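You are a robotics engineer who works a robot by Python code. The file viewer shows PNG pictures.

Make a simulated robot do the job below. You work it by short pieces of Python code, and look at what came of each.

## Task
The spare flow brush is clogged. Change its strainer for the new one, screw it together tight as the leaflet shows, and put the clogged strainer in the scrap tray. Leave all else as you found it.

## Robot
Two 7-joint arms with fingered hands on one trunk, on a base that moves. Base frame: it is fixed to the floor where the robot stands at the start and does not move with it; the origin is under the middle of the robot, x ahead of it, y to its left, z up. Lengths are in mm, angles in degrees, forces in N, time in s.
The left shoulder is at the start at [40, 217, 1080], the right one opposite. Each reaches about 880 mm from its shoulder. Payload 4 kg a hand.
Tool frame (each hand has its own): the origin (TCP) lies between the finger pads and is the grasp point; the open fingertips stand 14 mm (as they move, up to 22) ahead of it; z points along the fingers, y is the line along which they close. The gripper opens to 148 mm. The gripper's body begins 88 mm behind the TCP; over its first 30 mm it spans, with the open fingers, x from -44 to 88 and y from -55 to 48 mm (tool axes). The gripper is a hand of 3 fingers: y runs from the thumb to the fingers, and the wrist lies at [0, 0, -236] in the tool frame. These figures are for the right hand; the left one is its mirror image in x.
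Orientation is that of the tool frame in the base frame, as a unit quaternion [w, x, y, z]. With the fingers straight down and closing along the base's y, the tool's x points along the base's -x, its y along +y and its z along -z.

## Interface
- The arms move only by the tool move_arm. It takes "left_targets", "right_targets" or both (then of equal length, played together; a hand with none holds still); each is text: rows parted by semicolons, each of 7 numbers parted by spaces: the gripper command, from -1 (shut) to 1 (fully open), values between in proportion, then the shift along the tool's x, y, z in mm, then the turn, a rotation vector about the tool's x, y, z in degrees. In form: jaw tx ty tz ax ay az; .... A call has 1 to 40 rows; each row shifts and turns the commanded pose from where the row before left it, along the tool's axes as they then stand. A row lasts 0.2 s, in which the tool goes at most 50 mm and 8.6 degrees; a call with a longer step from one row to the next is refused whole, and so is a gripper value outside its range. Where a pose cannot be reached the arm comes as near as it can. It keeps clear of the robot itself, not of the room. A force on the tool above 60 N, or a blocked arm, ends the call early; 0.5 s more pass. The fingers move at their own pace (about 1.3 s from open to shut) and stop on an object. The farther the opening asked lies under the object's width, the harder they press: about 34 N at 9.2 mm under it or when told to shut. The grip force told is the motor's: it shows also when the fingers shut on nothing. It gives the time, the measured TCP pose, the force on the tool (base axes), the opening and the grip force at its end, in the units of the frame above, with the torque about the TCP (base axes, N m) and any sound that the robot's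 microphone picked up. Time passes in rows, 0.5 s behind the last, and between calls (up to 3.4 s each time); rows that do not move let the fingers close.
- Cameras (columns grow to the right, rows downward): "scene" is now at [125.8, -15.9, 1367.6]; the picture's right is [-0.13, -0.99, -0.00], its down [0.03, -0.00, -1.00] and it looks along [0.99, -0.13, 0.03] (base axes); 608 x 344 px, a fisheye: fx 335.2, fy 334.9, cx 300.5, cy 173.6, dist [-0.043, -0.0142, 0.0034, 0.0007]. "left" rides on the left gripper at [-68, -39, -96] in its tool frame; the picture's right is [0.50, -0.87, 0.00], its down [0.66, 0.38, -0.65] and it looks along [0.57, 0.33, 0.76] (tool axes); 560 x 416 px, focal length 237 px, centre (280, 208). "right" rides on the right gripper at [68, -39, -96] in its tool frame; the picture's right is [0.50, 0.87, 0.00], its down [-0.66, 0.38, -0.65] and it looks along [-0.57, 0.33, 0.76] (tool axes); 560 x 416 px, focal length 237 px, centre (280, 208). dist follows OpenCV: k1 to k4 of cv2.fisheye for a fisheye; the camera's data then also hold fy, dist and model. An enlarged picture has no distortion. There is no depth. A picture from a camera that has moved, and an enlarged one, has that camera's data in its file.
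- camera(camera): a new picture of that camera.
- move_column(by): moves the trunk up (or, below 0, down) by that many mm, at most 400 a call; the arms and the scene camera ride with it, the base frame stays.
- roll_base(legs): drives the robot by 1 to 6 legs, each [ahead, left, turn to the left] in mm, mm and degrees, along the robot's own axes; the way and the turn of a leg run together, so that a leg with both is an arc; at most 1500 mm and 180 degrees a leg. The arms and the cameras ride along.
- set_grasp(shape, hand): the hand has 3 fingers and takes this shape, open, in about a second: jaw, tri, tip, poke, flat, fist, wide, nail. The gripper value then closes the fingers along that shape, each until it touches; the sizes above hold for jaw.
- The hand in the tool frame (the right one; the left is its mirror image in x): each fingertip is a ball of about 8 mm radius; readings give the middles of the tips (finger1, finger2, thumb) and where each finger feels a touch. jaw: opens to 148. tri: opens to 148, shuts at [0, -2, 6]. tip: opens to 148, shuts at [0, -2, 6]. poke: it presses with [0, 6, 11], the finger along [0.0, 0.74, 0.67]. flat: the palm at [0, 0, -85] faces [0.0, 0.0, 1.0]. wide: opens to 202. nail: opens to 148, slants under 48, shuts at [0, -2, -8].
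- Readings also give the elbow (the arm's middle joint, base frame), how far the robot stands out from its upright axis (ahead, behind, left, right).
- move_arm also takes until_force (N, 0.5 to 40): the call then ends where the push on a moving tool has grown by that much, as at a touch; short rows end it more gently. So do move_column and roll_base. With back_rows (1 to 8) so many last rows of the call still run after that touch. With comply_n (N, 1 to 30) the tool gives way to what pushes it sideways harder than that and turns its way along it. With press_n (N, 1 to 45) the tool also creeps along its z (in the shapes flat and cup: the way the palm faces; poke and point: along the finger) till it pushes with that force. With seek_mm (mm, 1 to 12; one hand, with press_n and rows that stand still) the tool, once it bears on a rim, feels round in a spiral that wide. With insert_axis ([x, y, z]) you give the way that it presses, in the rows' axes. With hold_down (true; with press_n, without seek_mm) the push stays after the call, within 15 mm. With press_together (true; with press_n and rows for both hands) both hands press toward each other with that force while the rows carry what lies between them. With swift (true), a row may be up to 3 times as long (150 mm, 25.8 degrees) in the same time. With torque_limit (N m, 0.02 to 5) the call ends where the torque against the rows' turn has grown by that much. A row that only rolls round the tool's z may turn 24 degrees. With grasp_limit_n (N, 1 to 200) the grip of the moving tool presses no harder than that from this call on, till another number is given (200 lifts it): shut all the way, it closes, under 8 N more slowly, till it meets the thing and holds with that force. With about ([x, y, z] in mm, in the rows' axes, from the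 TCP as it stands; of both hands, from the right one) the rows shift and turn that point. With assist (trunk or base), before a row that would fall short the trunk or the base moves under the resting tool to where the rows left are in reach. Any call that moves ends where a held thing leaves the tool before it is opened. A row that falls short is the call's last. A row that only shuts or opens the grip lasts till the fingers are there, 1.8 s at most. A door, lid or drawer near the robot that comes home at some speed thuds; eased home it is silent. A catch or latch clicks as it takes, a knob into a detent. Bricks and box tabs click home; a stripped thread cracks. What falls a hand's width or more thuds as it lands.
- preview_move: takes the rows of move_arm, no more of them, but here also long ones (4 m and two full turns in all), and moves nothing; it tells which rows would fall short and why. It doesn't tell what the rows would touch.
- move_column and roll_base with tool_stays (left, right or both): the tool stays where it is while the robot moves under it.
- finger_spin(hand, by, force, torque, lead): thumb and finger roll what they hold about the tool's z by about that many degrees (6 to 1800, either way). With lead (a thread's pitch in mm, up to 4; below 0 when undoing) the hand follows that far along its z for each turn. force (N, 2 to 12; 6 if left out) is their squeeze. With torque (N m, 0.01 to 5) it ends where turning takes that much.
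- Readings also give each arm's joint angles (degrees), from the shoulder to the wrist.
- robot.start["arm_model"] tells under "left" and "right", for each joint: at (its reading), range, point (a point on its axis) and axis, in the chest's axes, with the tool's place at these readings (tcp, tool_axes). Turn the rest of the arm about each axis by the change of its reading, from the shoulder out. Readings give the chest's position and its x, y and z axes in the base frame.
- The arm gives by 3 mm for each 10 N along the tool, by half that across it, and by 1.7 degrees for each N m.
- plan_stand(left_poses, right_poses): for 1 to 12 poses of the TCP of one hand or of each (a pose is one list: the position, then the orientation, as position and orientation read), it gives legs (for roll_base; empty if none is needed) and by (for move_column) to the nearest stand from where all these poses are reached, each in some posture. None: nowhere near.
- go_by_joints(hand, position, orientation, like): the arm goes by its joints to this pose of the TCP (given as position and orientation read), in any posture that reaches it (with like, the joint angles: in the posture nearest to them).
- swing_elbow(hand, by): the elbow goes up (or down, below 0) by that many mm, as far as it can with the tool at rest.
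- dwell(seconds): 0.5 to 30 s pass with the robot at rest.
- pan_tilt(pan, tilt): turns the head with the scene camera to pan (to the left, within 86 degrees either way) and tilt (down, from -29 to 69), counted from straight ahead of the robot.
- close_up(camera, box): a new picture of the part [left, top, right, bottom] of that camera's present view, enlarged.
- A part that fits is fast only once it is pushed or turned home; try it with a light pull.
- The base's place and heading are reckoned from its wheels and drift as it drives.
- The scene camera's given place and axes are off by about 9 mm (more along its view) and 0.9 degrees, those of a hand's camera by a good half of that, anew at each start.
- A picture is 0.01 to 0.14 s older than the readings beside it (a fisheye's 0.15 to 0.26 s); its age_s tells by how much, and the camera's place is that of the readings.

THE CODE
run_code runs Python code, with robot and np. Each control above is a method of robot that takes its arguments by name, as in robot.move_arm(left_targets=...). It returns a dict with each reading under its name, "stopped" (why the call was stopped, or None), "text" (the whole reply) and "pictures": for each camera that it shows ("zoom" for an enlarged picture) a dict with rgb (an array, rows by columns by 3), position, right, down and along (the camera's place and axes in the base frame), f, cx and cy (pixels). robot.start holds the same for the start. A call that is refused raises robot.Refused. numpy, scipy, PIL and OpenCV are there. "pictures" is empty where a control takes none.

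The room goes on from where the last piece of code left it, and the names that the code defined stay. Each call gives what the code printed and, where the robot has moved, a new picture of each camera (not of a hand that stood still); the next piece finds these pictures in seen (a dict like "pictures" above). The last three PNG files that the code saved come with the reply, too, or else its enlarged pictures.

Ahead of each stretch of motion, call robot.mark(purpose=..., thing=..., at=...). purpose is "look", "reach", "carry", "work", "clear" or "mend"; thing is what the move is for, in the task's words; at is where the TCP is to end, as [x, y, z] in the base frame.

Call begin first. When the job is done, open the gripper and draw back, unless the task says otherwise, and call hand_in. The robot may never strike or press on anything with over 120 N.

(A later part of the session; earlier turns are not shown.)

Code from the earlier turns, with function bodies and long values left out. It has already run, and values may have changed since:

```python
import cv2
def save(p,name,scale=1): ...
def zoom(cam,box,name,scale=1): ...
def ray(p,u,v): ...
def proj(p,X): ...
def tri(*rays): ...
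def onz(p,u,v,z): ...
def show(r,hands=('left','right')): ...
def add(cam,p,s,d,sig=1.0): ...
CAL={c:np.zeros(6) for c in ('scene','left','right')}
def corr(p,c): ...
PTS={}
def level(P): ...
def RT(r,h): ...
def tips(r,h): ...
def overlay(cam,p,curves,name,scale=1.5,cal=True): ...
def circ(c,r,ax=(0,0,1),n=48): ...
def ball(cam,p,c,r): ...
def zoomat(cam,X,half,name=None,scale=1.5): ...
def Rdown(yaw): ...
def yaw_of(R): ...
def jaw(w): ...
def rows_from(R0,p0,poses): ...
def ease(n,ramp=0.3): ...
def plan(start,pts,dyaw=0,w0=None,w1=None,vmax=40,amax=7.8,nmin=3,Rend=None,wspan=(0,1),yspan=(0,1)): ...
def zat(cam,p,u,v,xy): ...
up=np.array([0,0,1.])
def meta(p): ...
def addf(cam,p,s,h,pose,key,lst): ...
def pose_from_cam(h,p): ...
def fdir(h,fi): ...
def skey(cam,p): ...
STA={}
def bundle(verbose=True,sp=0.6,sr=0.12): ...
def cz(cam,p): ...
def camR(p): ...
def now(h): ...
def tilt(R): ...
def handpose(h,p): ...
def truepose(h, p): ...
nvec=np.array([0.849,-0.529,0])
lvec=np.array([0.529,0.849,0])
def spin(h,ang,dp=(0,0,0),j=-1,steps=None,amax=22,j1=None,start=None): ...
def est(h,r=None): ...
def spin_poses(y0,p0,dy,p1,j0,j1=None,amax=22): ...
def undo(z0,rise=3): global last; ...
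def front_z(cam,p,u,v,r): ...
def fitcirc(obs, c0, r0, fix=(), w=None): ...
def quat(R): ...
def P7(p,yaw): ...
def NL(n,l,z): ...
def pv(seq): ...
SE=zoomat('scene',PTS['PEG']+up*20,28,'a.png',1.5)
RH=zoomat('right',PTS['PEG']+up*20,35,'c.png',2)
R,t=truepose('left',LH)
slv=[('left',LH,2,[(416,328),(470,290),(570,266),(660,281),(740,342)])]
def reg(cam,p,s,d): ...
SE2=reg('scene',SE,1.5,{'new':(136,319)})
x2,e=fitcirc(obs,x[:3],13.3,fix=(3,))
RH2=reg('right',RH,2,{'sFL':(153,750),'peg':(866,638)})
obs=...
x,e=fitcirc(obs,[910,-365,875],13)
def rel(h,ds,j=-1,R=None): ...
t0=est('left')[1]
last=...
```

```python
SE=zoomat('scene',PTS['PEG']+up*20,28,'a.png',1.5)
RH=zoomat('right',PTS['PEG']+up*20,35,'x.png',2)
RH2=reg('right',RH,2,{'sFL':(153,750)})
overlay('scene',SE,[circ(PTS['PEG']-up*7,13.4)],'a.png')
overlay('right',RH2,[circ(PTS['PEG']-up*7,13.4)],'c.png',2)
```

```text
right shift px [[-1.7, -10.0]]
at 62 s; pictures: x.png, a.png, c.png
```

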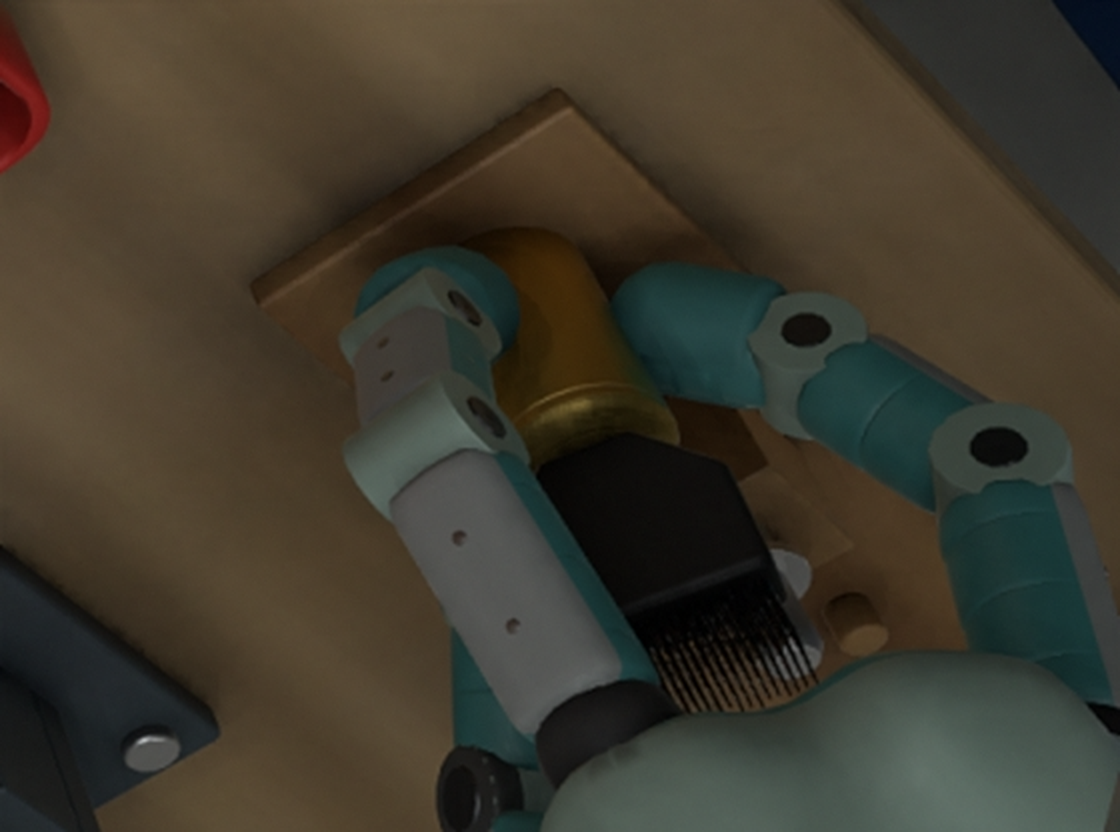

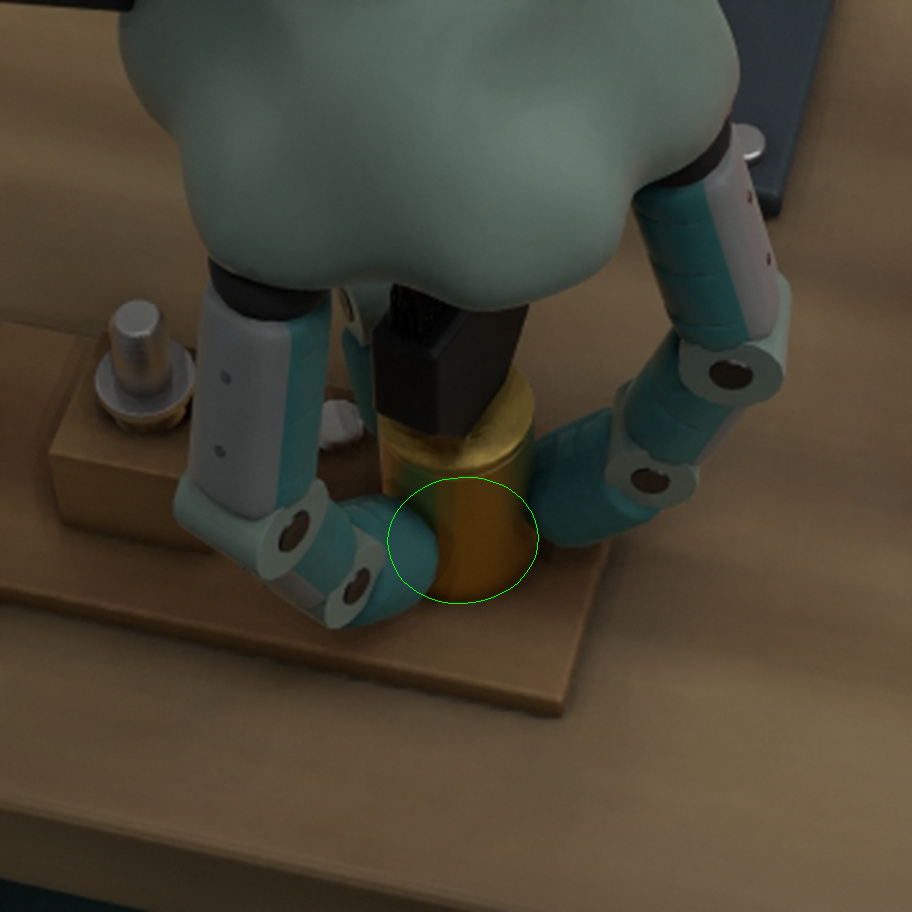

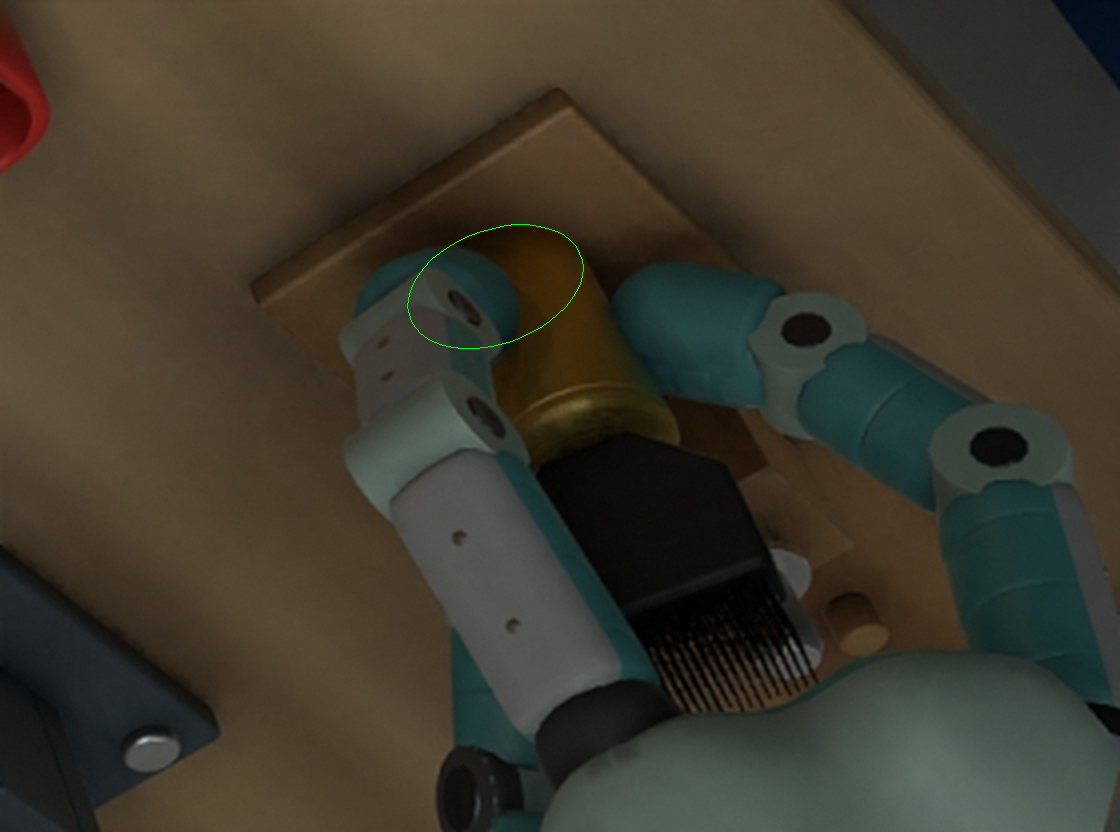

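```python
HEADGRIP=est('left')
robot.mark(purpose="reach", thing="the red ring", at=[1020,-422,998])
sl=est('left');p=sl[1]
BAR=np.array([1019.8,-422.5,0.])
pl=[(sl[0],p,jaw(50))]+plan(sl,[p+up*60,p+up*100,[935,-374,1025],[985,-402,1040],BAR+up*1024],dyaw=80-yaw_of(sl[0]),w0=50,w1=34,vmax=36,wspan=(0.45,1),yspan=(0.4,1))
print(len(pl))
last=robot.move_arm(left_targets=rows_from(*sl,pl));show(last,['left'])
```

```text
11
t 65.8 stopped None
left pos [1022.7 -425.  1022.8] q [0.0, -0.643, 0.766, 0.003] F [0.5, 0.4, -0.2] T [0.02, -0.01, -0.02] w 34.8 g 0.0
   j [104.7, 5.1, -98.9, 54.1, -111.0, 113.2, 20.6] elbow [890.2, -176.0, 1237.5] tips [[-21.2, 11.9, 6.1], [21.6, 12.0, 5.4], [-0.5, -25.5, 6.4]]
   left joints allow a turn about the tool's z of: [190.0, -160.0]
   robot x, y, heading: [441.9, -248.6, -19.7]
   chest position: [444.3, -251.6, 1151.6]
at 66 s; pictures: scene, left
```

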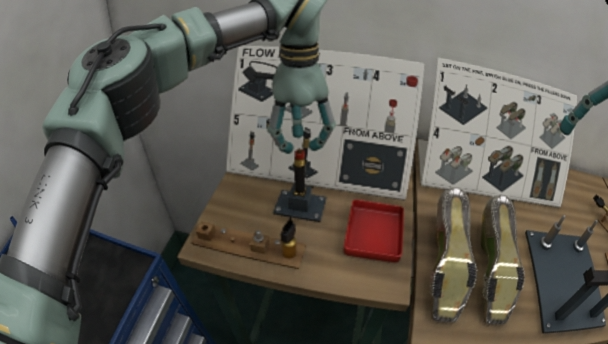

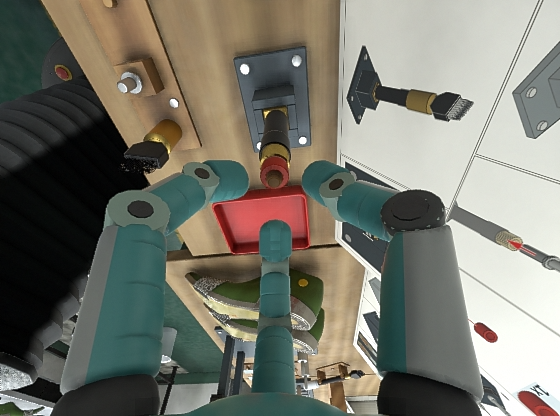

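```python
R,t=est('left');print(t,yaw_of(R),tilt(R))
SE=zoomat('scene',BAR+up*990,28,'a.png',1.5)
LH=zoomat('left',BAR+up*990,50,'b.png',2)
RH=zoomat('right',BAR+up*995,25,'c.png',2)
```

```text
[1023.3  -423.99 1022.26] 80.01542722207002 [-0.15  0.34]
at 66 s; pictures: a.png, b.png, c.png
```

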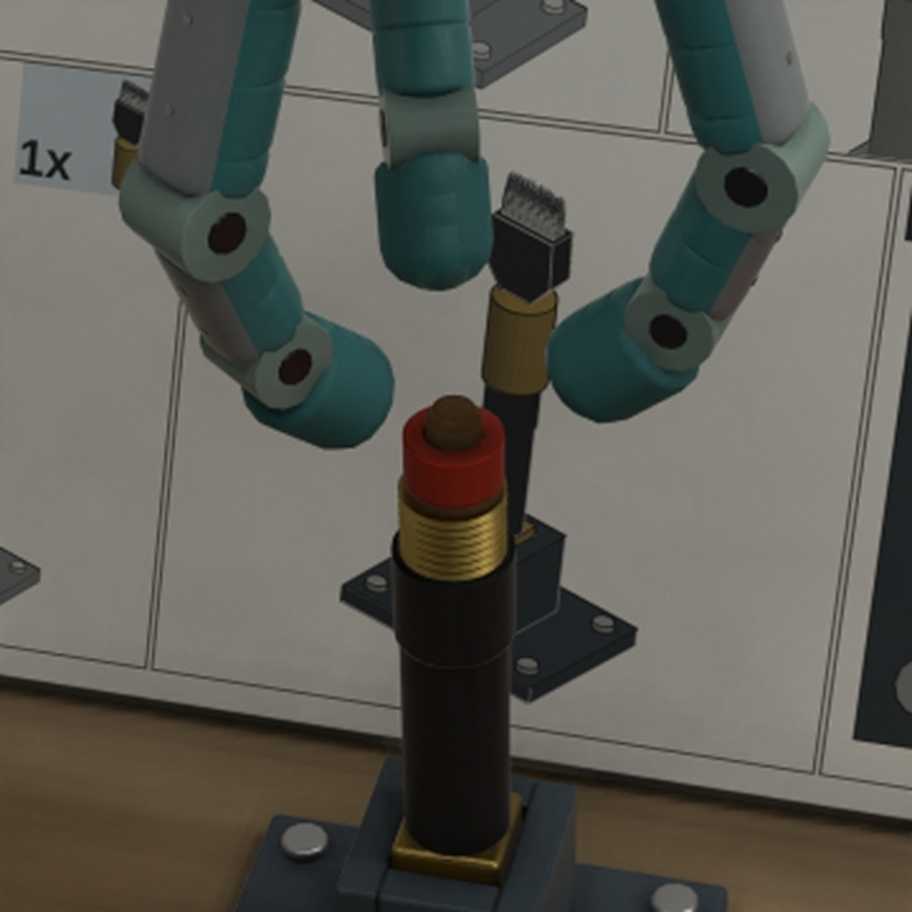

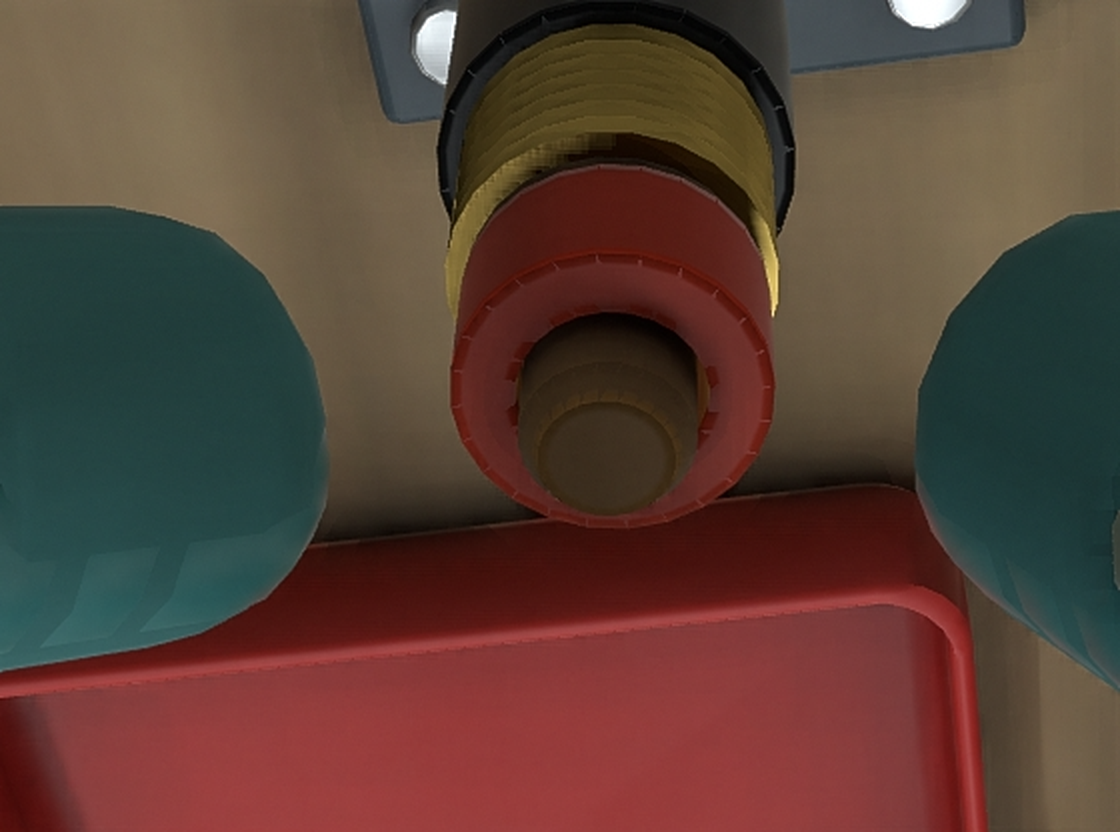

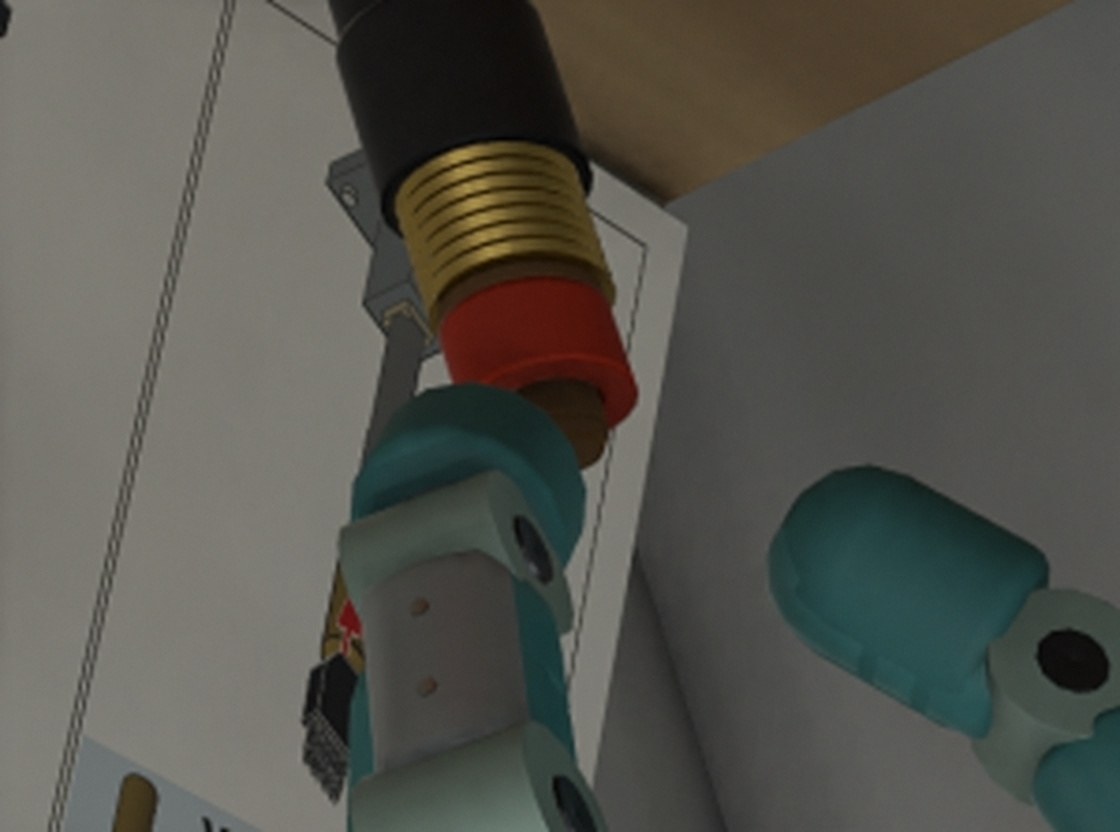

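```python
def blob(cam,X,half=14):
    # centre of a bright screw head near its predicted place
    p=zoomat(cam,X,half)
    q=cz(cam,p);u,v=proj(q,X);g=p['rgb'].astype(float)
    rad=4.3*p['f']/np.linalg.norm(X-q['position'])
    sat=g.max(2)-g.min(2);val=g.min(2)
    yy,xx=np.mgrid[:g.shape[0],:g.shape[1]]
    near=(xx-u)**2+(yy-v)**2<(2.0*rad)**2
    thr=0.5*(np.percentile(val[near],90)+np.percentile(val[near],25))
    m=((val>thr)&near).astype(np.uint8)
    n,lab,stt,cen=cv2.connectedComponentsWithStats(m)
    k=1+np.argmax(stt[1:,4]);return p,cen[k]+0.5,np.array([u,v]),stt[k,4]/(np.pi*rad**2)
for n in ('sFL','sBL','sBR','bR'):
    p,c,pr_,a=blob('left',PTS[n]);print(n,c,pr_,a);add('left',p,1,{n:c},sig=3)
det=bundle(verbose=False,sp=0.7,sr=0.08);print(CAL['left'],STA[skey('left',LH)])
R,t=truepose('left',LH);print('hand',t)
SE2=reg('scene',SE,1.5,{'sBL':(304,840)})
obs=[('left',LH,2,[(451,390),(775,385),(618,253),(612,528),(500,290),(730,293),(500,488),(730,483)]),('scene',SE2,1.5,[(404,435),(504,436),(454,464),(420,456),(489,457)])]
x,e=fitcirc(obs,BAR+up*994.5,9);print('ring top',x,e,'rel',x[:3]-t)
RING=x[:3].copy()
print('stem top',tri(ray(cz('left',LH),607/2,458/2),ray(cz('scene',SE2),454/1.5,407/1.5)))
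print('ring bottom',fitcirc([('left',LH,2,[(612,164),(520,190),(710,195)])],x[:3]-up*10,x[3],fix=(0,1,3)))
print('thread top',fitcirc([('left',LH,2,[(615,132),(520,155),(715,163)])],x[:3]-up*12,9.3,fix=(0,1,3)))
overlay('scene',SE2,[ball('scene',SE2,t+R@np.array(a),8) for a in [[-22,12.7,6],[22,12.7,6],[0,-25.4,6]]],'a.png')
```

```text
sFL [305.79 177.07] [280.01 207.78] 1.2161209047013974
sBL [312.8  186.45] [279.22 208.17] 1.0918707414193234
sBR [306.33 177.57] [279.75 207.61] 0.9592112472567985
bR [311.07 167.46] [279.75 207.8 ] 1.0910834736033417
chi2 43.0 dof 105
[ 2.6  -3.79 -3.84  0.24  0.17 -0.1 ] [-0.65  1.   -0.35 -0.06 -0.01 -0.09]
hand [1022.77 -423.37 1022.9 ]
scene shift px [[-0.0, -0.9]]
ring top [1022.85 -422.7   992.86    9.1 ] 0.5 rel [  0.08   0.67 -30.04]
stem top (array([1022.55, -422.72,  998.91]), [0.3, 0.3])
ring bottom (array([1022.85, -422.7 ,  982.37,    9.1 ]), np.float64(0.26))
thread top (array([1022.85, -422.7 ,  978.67,    9.3 ]), np.float64(0.37))
at 66 s; pictures: a.png
```

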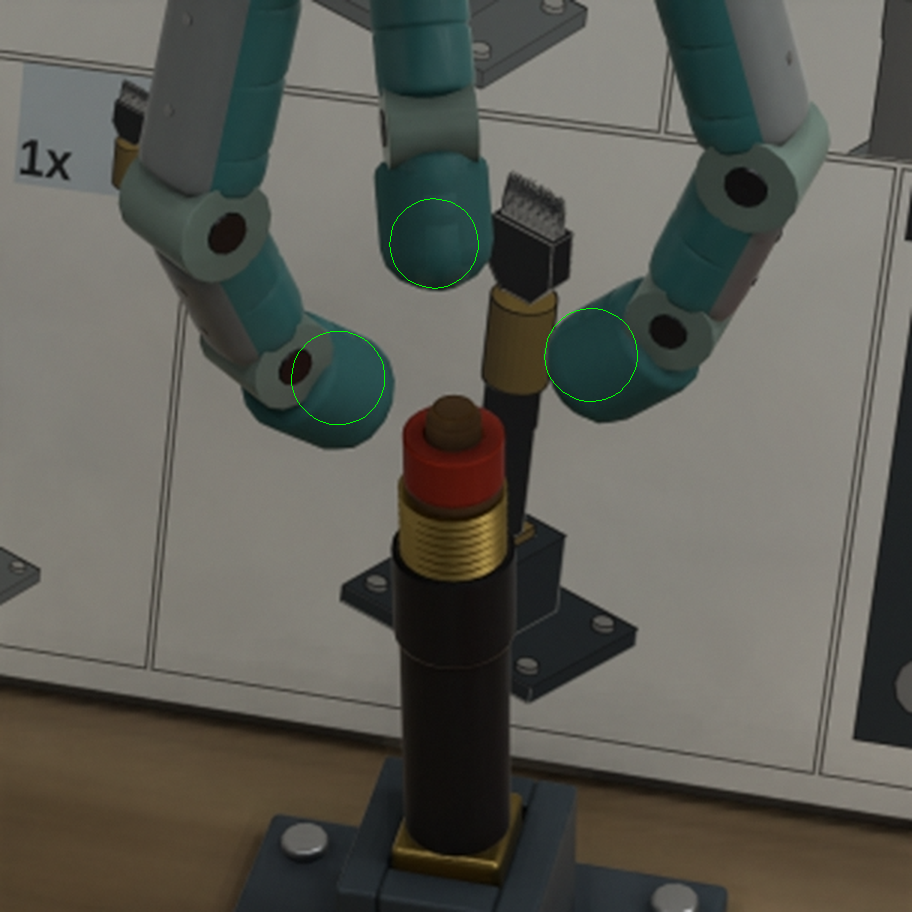

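```python
d=RING+up*2.6-t;print(d)
s=np.diff(np.r_[0,ease(4)])
last=robot.move_arm(left_targets=rel('left',[d*a for a in s],j=[jaw(33),jaw(31),jaw(29),jaw(28)]));show(last,['left'])
print(est('left')[1])
```

```text
[  0.08   0.67 -27.44]
t 67.0 stopped None
left pos [1020.1 -423.7  997.2] q [0.001, -0.643, 0.766, 0.002] F [0.0, 0.4, 0.0] T [-0.01, -0.02, -0.01] w 27.9 g 0.1
   j [101.4, 6.2, -98.5, 57.3, -112.1, 109.7, 24.4] elbow [893.9, -170.5, 1227.3] tips [[-18.7, 10.9, 5.4], [19.7, 11.3, 6.4], [-0.7, -22.4, 5.8]]
   left joints allow a turn about the tool's z of: [190.0, -170.0]
   robot x, y, heading: [441.9, -248.6, -19.7]
   chest position: [445.3, -252.0, 1157.6]
[1019.9  -423.29  996.53]
at 67 s; pictures: scene, left
```

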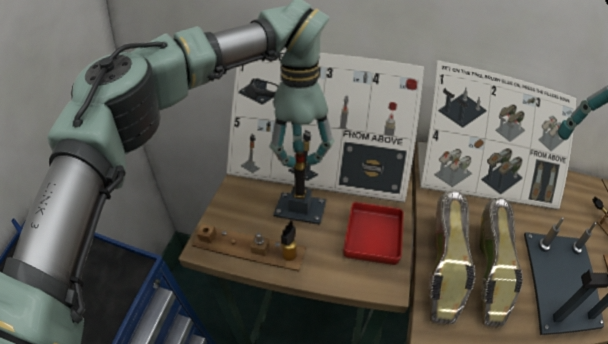

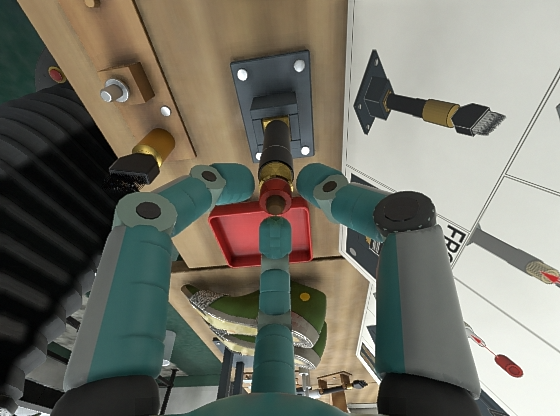

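```python
SE=zoomat('scene',BAR+up*990,28,'a.png',1.5)
LH=zoomat('left',RING,50,'b.png',2)
R,t=handpose('left',LH)
overlay('left',LH,[circ(t+R@np.array([0,0,2.6]),9.1)],'b.png',2)
```

```text
at 67 s; pictures: a.png, b.png
```

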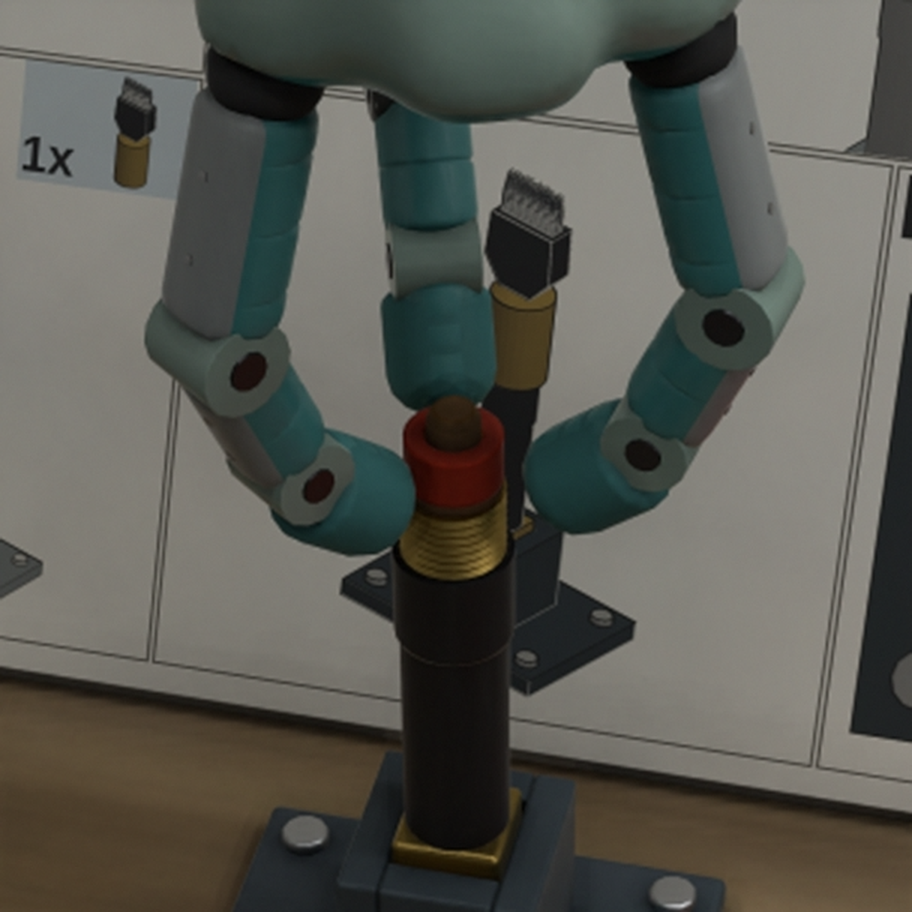

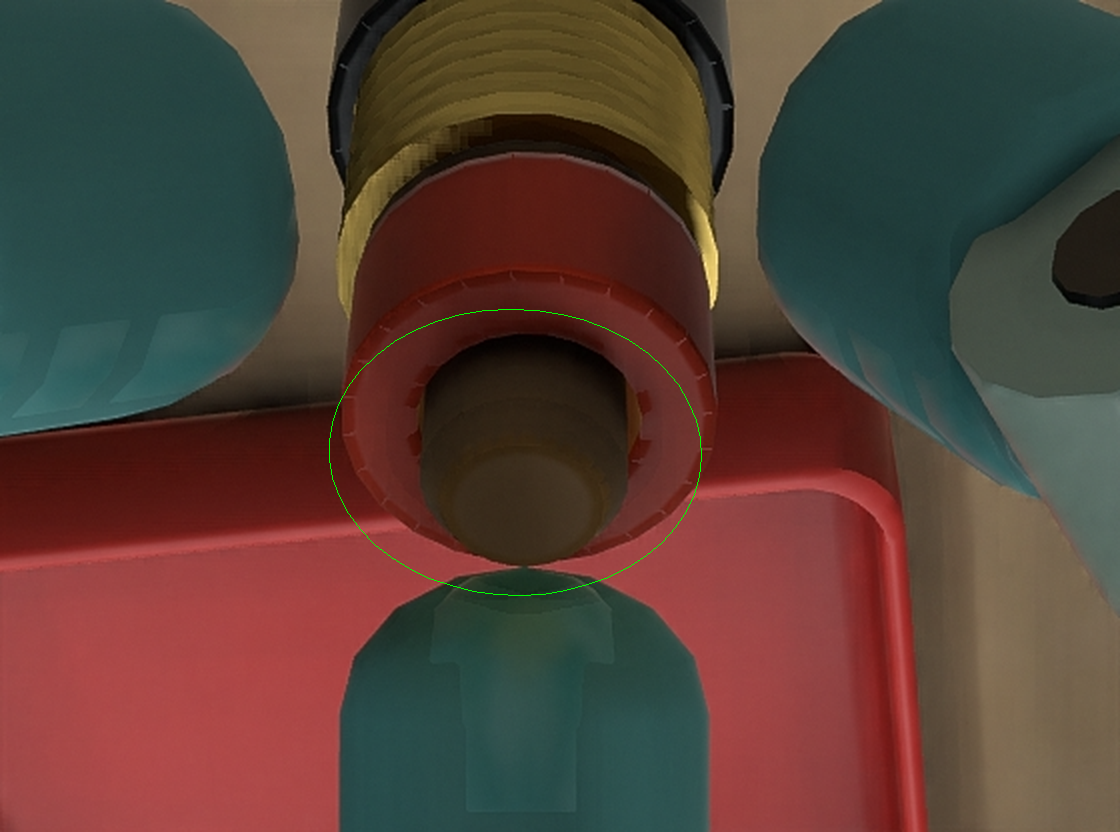

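```python
last=robot.move_arm(left_targets=rel('left',[[2.0,0.7,-0.7],[0,0,0],[0,0,0],[0,0,0]],j=[jaw(24),-1,-1,-1]),grasp_limit_n=8);show(last,['left'])
print(est('left')[1])
```

```text
t 68.6 stopped None
left pos [1022.4 -422.6  994.5] q [0.001, -0.643, 0.766, 0.002] F [0.7, 0.5, 0.6] T [-0.02, 0.0, 0.04] w 13.9 g 8.0
   j [101.2, 6.2, -98.6, 56.9, -112.1, 109.5, 24.1] elbow [893.9, -170.6, 1225.2] tips [[-11.9, 7.4, 6.4], [13.5, 8.5, 5.6], [-0.1, -13.7, 4.9]]
   left_mean force: [0.02, -0.14, 0.03]
   left_touch: [[-6.9, 5.3, 6.6], [8.1, 5.4, 6.6], [0.6, -7.7, 4.8]]
   right_mean force: [0.13, -0.16, -0.12]
   left joints allow a turn about the tool's z of: [190.0, -170.0]
   robot x, y, heading: [441.9, -248.6, -19.7]
   chest position: [445.2, -252.0, 1157.6]
[1022.7  -422.76  993.93]
at 69 s; pictures: scene, left
```

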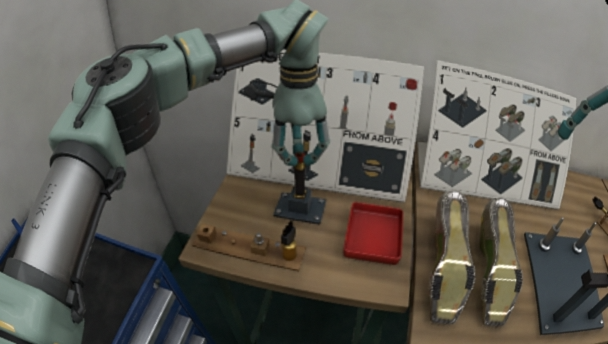

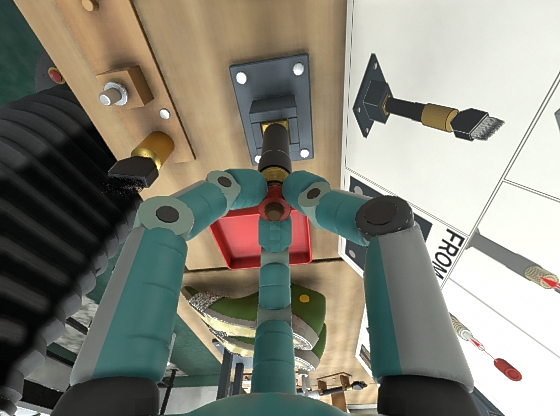

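```python
SE=zoomat('scene',BAR+up*990,28,'a.png',1.5)
LH=zoom('left',[225,155,325,229],'b.png',2)
R,t=handpose('left',LH)
overlay('left',LH,[circ(t+R@np.array([0,0,2.6]),9.1)],'b.png',2)
```

```text
at 69 s; pictures: a.png, b.png
```

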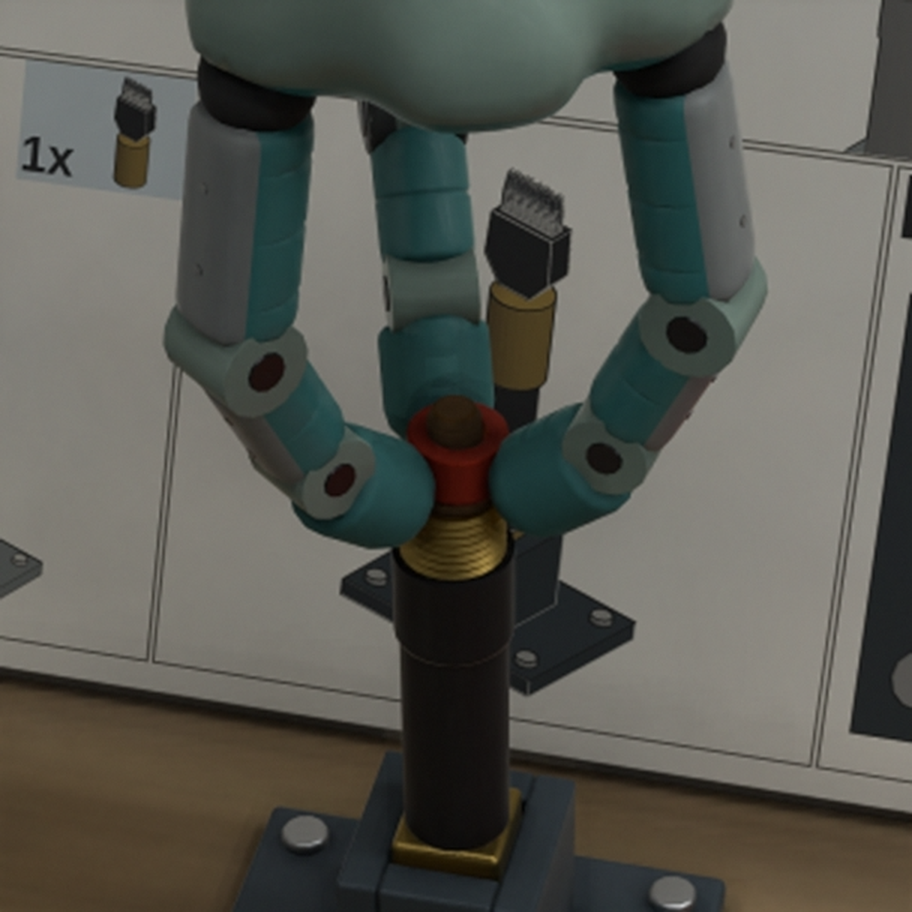

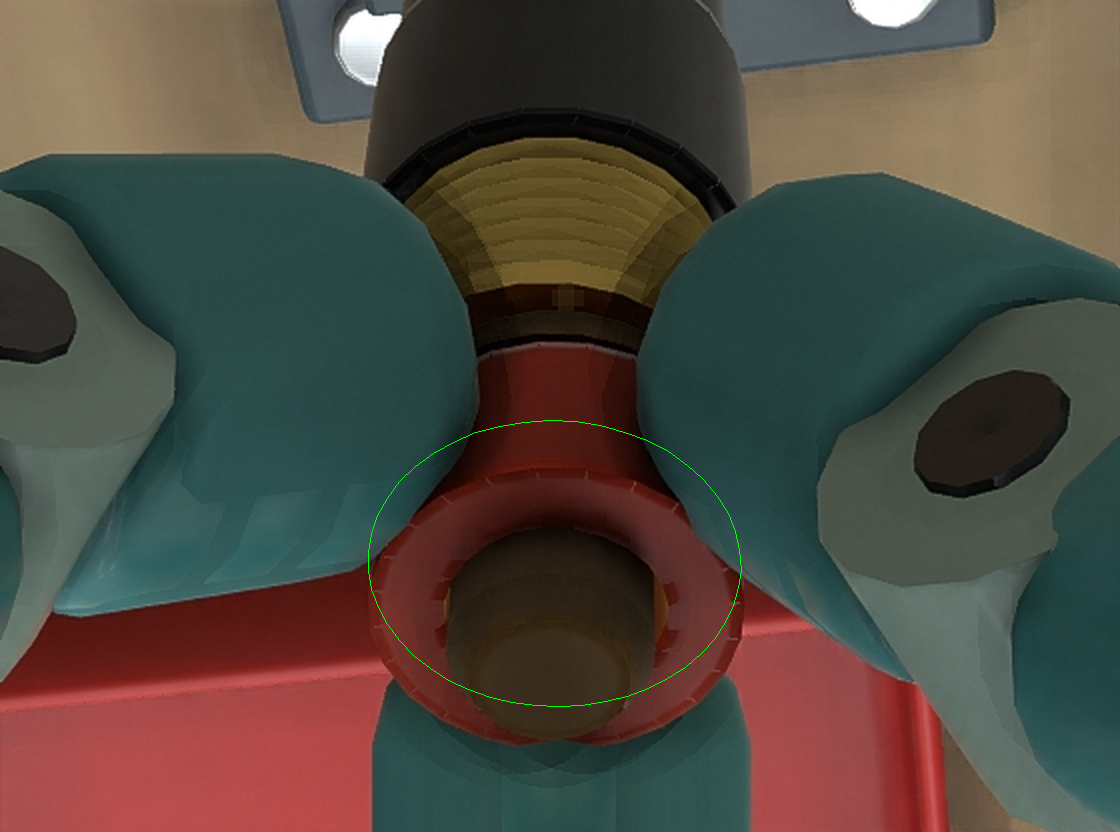

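```python
robot.mark(purpose="carry", thing="the red ring, to the small peg", at=[969.6,-269,871])
last=robot.move_arm(left_targets=rel('left',[up*a for a in (2.5,4.5,6,7,7,5)]));show(last,['left'])
print(est('left')[1])
```

```text
t 70.3 stopped None
left pos [1022.9 -421.8 1026.4] q [0.001, -0.643, 0.766, 0.002] F [0.1, 0.2, -0.5] T [0.03, -0.01, -0.02] w 14.3 g 7.5
   j [104.4, 5.2, -99.1, 54.3, -110.9, 112.6, 21.0] elbow [888.2, -174.8, 1246.8] tips [[-11.7, 7.5, 4.7], [13.0, 6.8, 6.1], [-0.1, -13.7, 4.9]]
   left_touch: [[-6.2, 5.0, 4.9], [9.2, 4.1, 6.2], [2.1, -7.4, 4.8]]
   left joints allow a turn about the tool's z of: [190.0, -160.0]
   robot x, y, heading: [441.9, -248.6, -19.7]
   chest position: [445.2, -252.0, 1157.6]
[1022.94 -422.78 1025.85]
at 70 s; pictures: scene, left
```

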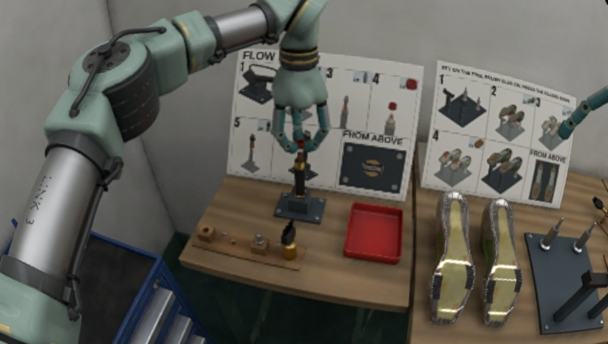

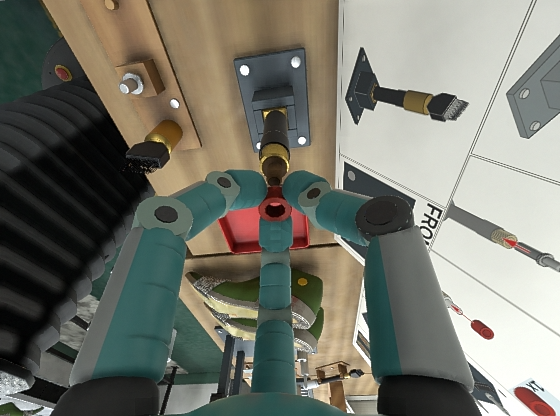

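```python
SE=zoomat('scene',BAR+up*995,28,'a.png',1.5)
LH=zoom('left',[225,145,325,219],'b.png',2)
RH=zoomat('right',BAR+up*1000,25,'c.png',2)
```

```text
at 70 s; pictures: a.png, b.png, c.png
```

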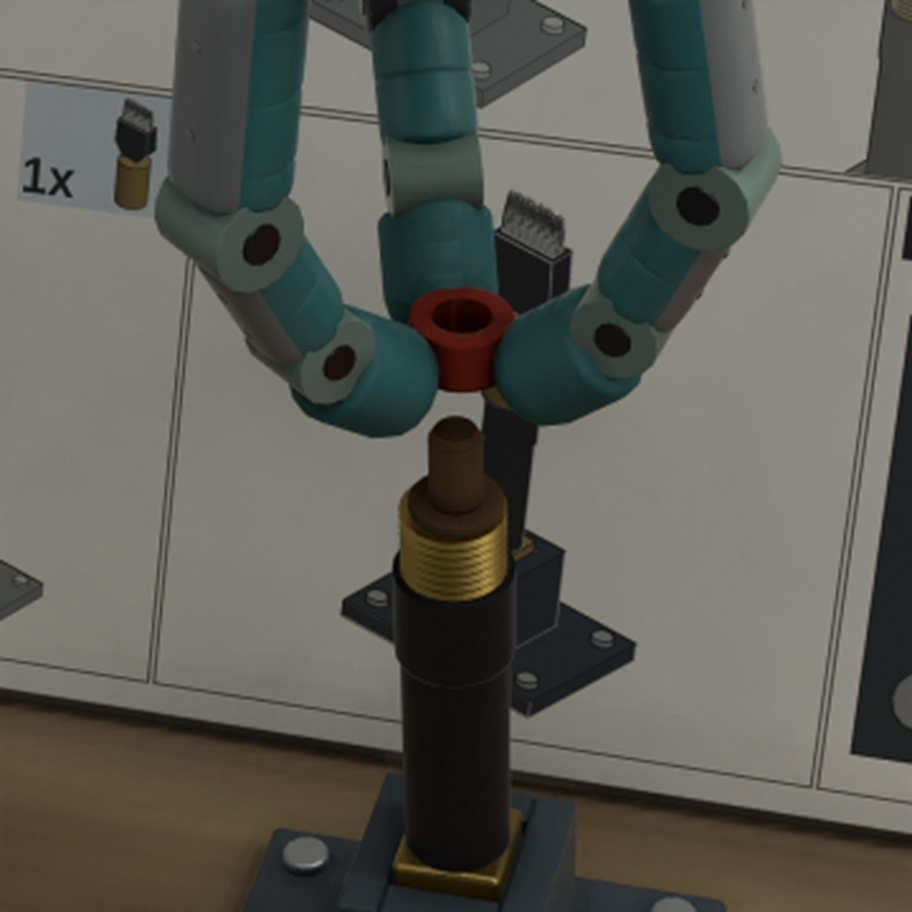

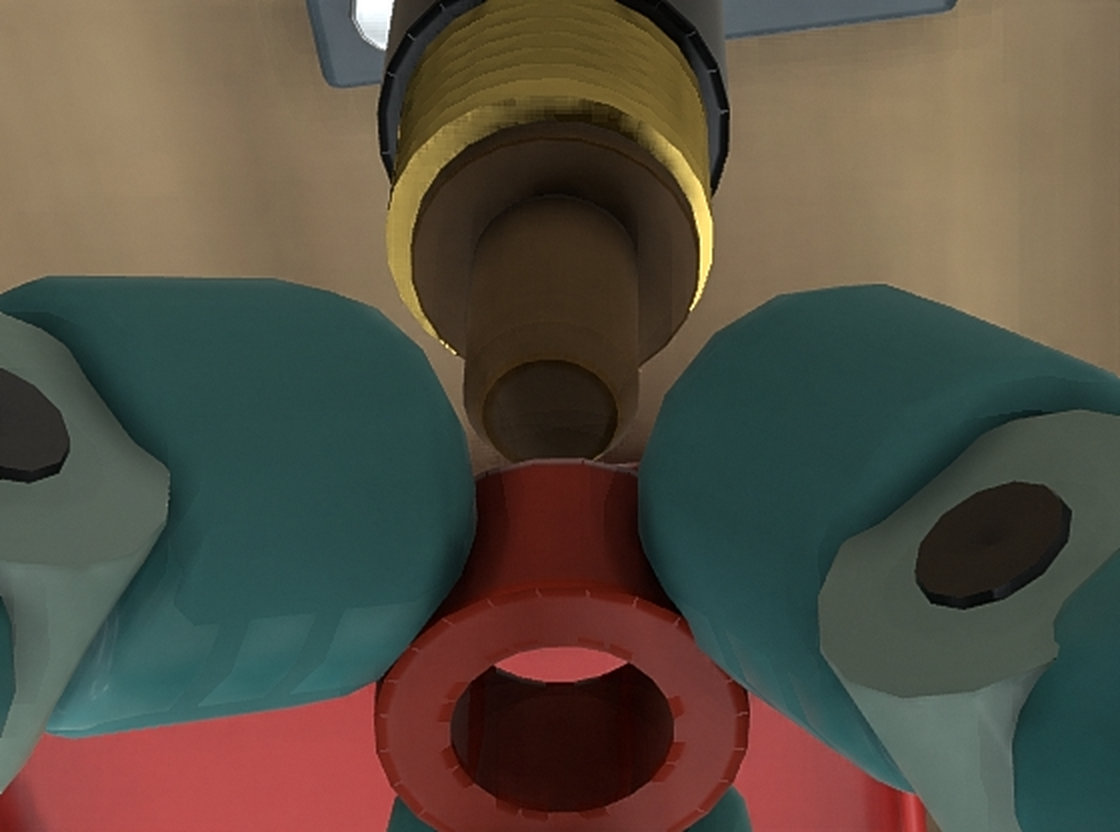

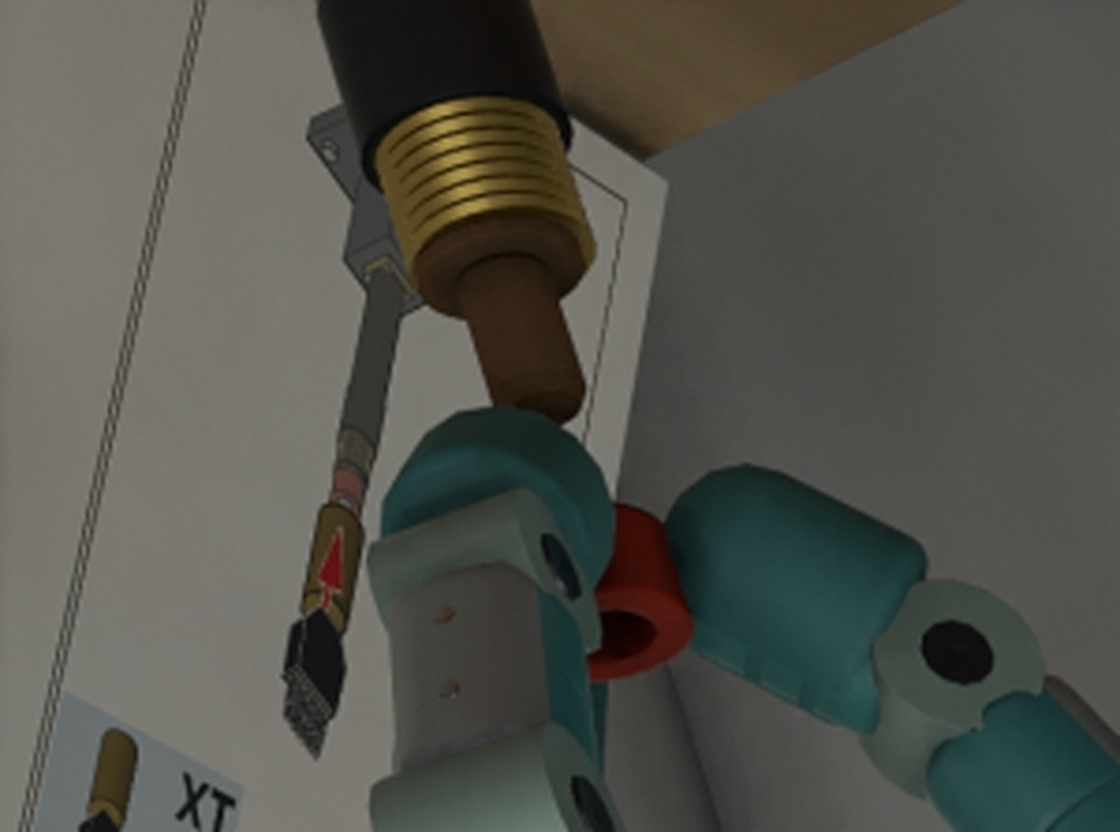

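```python
for n in ('sFL','sBL','sBR','bR'):
    p,c,pr_,a=blob('left',PTS[n]);add('left',p,1,{n:c},sig=3)
det=bundle(verbose=False,sp=0.7,sr=0.08);print(CAL['left'],STA[skey('left',LH)])
R,t=truepose('left',LH);print('hand',t)
SE2=reg('scene',SE,1.5,{'sBL':(306,854)})
obs=[('left',LH,2,[(375,715),(749,715),(562,587),(440,620),(680,618),(410,790),(712,792)]),('scene',SE2,1.5,[(411,317),(515,317),(463,347),(463,288)])]
x,e=fitcirc(obs,t-up*1,9);print('ring top',x,e,'tool',R.T@(x[:3]-t));ROFF=R.T@(x[:3]-t)
print('bore',fitcirc([('left',LH,2,[(451,728),(675,728),(563,647),(563,812)])],x[:3],5,fix=(2,)))
print('bottom',fitcirc([('left',LH,2,[(560,459),(510,461),(610,464)])],x[:3]-up*10,x[3],fix=(0,1,3)))
STEM,e=tri(ray(cz('left',LH),549/2,413/2),ray(cz('scene',SE2),456/1.5,428/1.5));print('stem top',STEM,e)
print('flange',fitcirc([('left',LH,2,[(412,260),(700,255),(555,138),(455,170),(655,170)])],STEM-up*16.6,8,fix=(2,)))
print('stem r',fitcirc([('left',LH,2,[(475,250),(555,195),(636,250)])],STEM-up*16.6,4,fix=(2,)))
for fi,(u,v) in ((0,(340,362)),(1,(612,340))):
    dv=R@fdir('left',fi);tg=np.cross(up,dv);o,dd=ray(cz('scene',SE2),u/1.5,v/1.5);sg=np.sign((o-t)@tg)
    X=o+dd*((t+sg*8.55*tg-o)@tg)/(dd@tg);print('distal joint rho,z',(X-t)@dv,X[2]-t[2])
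```

```text
chi2 50.7 dof 113
[ 2.62 -3.79 -3.92  0.26  0.17 -0.08] [-0.12 -0.35 -0.7   0.03  0.02 -0.07]
hand [1023.41 -422.79 1025.75]
scene shift px [[1.1, -1.1]]
ring top [1022.08 -424.86 1023.57    8.93] 0.33 tool [2.28 0.95 2.17]
bore (array([1021.92, -425.16, 1023.57,    5.47]), np.float64(0.07))
bottom (array([1022.08, -424.86, 1013.27,    8.93]), np.float64(0.18))
stem top [1022.43 -423.05  999.08] [0.4, 0.4]
flange (array([1022.2 , -423.08,  982.48,    8.78]), np.float64(0.1))
stem r (array([1022.09, -423.16,  982.48,    5.04]), np.float64(0.0))
distal joint rho,z 30.10783176908702 6.528846391818888
distal joint rho,z 33.00917475868891 6.817057740437349
at 70 s; pictures: 199_zoom.png, 201_zoom.png, 203_zoom.png
```

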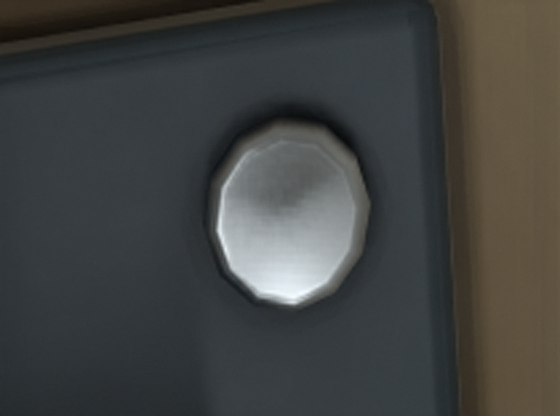

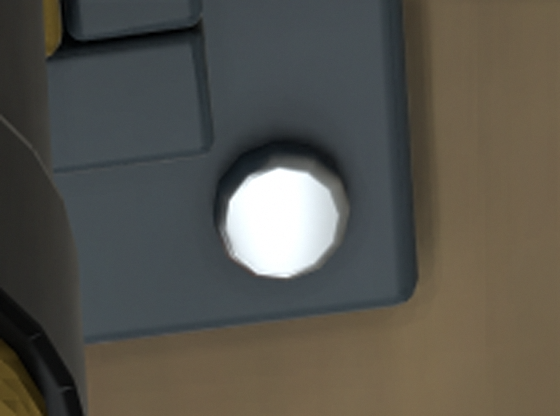

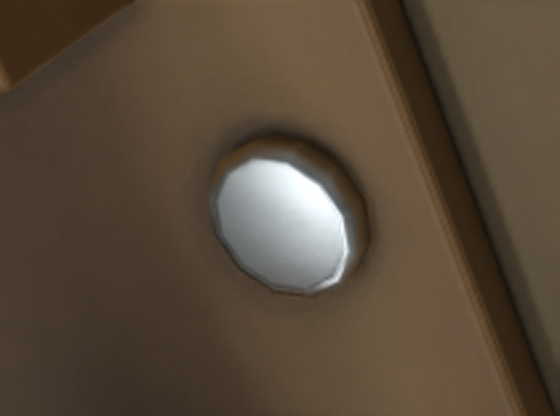

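```python
sl=est('left')
goal=PTS['peg']+up*(8+10.3)-Rdown(58)@(ROFF*[0.7,0.7,1]);print(goal)
pl=plan(sl,[[1008,-375,1022],[978,-292,975],[goal[0],goal[1],925],goal],dyaw=58-yaw_of(sl[0]),w0=0,w1=0,yspan=(0,0.8),vmax=34)
print(len(pl))
last=robot.move_arm(left_targets=rows_from(*sl,pl));show(last,['left'])
```

```text
[ 971.66 -267.84  883.14]
10
t 73.0 stopped None
left pos [ 972.4 -268.9  883.5] q [-0.002, -0.484, 0.875, -0.002] F [-0.2, 0.0, -0.3] T [0.0, 0.0, 0.0] w 13.8 g 8.1
   j [92.5, 34.1, -100.9, 99.1, -118.4, 95.7, 23.2] elbow [912.7, 8.4, 1168.1] tips [[-11.4, 6.5, 6.6], [13.1, 7.7, 5.6], [-0.8, -13.0, 5.5]]
   left_touch: [[-6.3, 5.9, 5.5], [7.1, 5.2, 6.1], [1.1, -7.7, 5.2]]
   left joints allow a turn about the tool's z of: [200.0, -180.0]
   robot x, y, heading: [441.9, -248.6, -19.7]
   chest position: [445.3, -251.6, 1160.2]
at 73 s; pictures: scene, left
```

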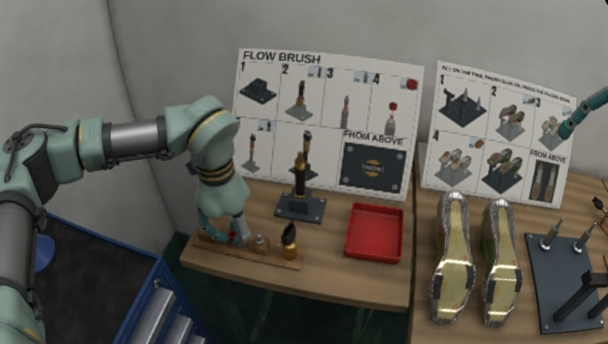

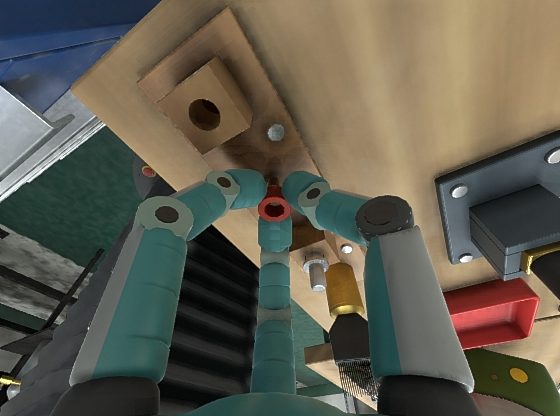

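```python
print(est('left')[1])
SE=zoomat('scene',PTS['peg']+up*15,28,'a.png',1.5)
LH=zoom('left',[225,150,325,224],'b.png',2)
RH=zoomat('right',PTS['peg']+up*15,25,'c.png',2)
```

```text
[ 972.25 -268.61  883.12]
at 73 s; pictures: a.png, b.png, c.png
```

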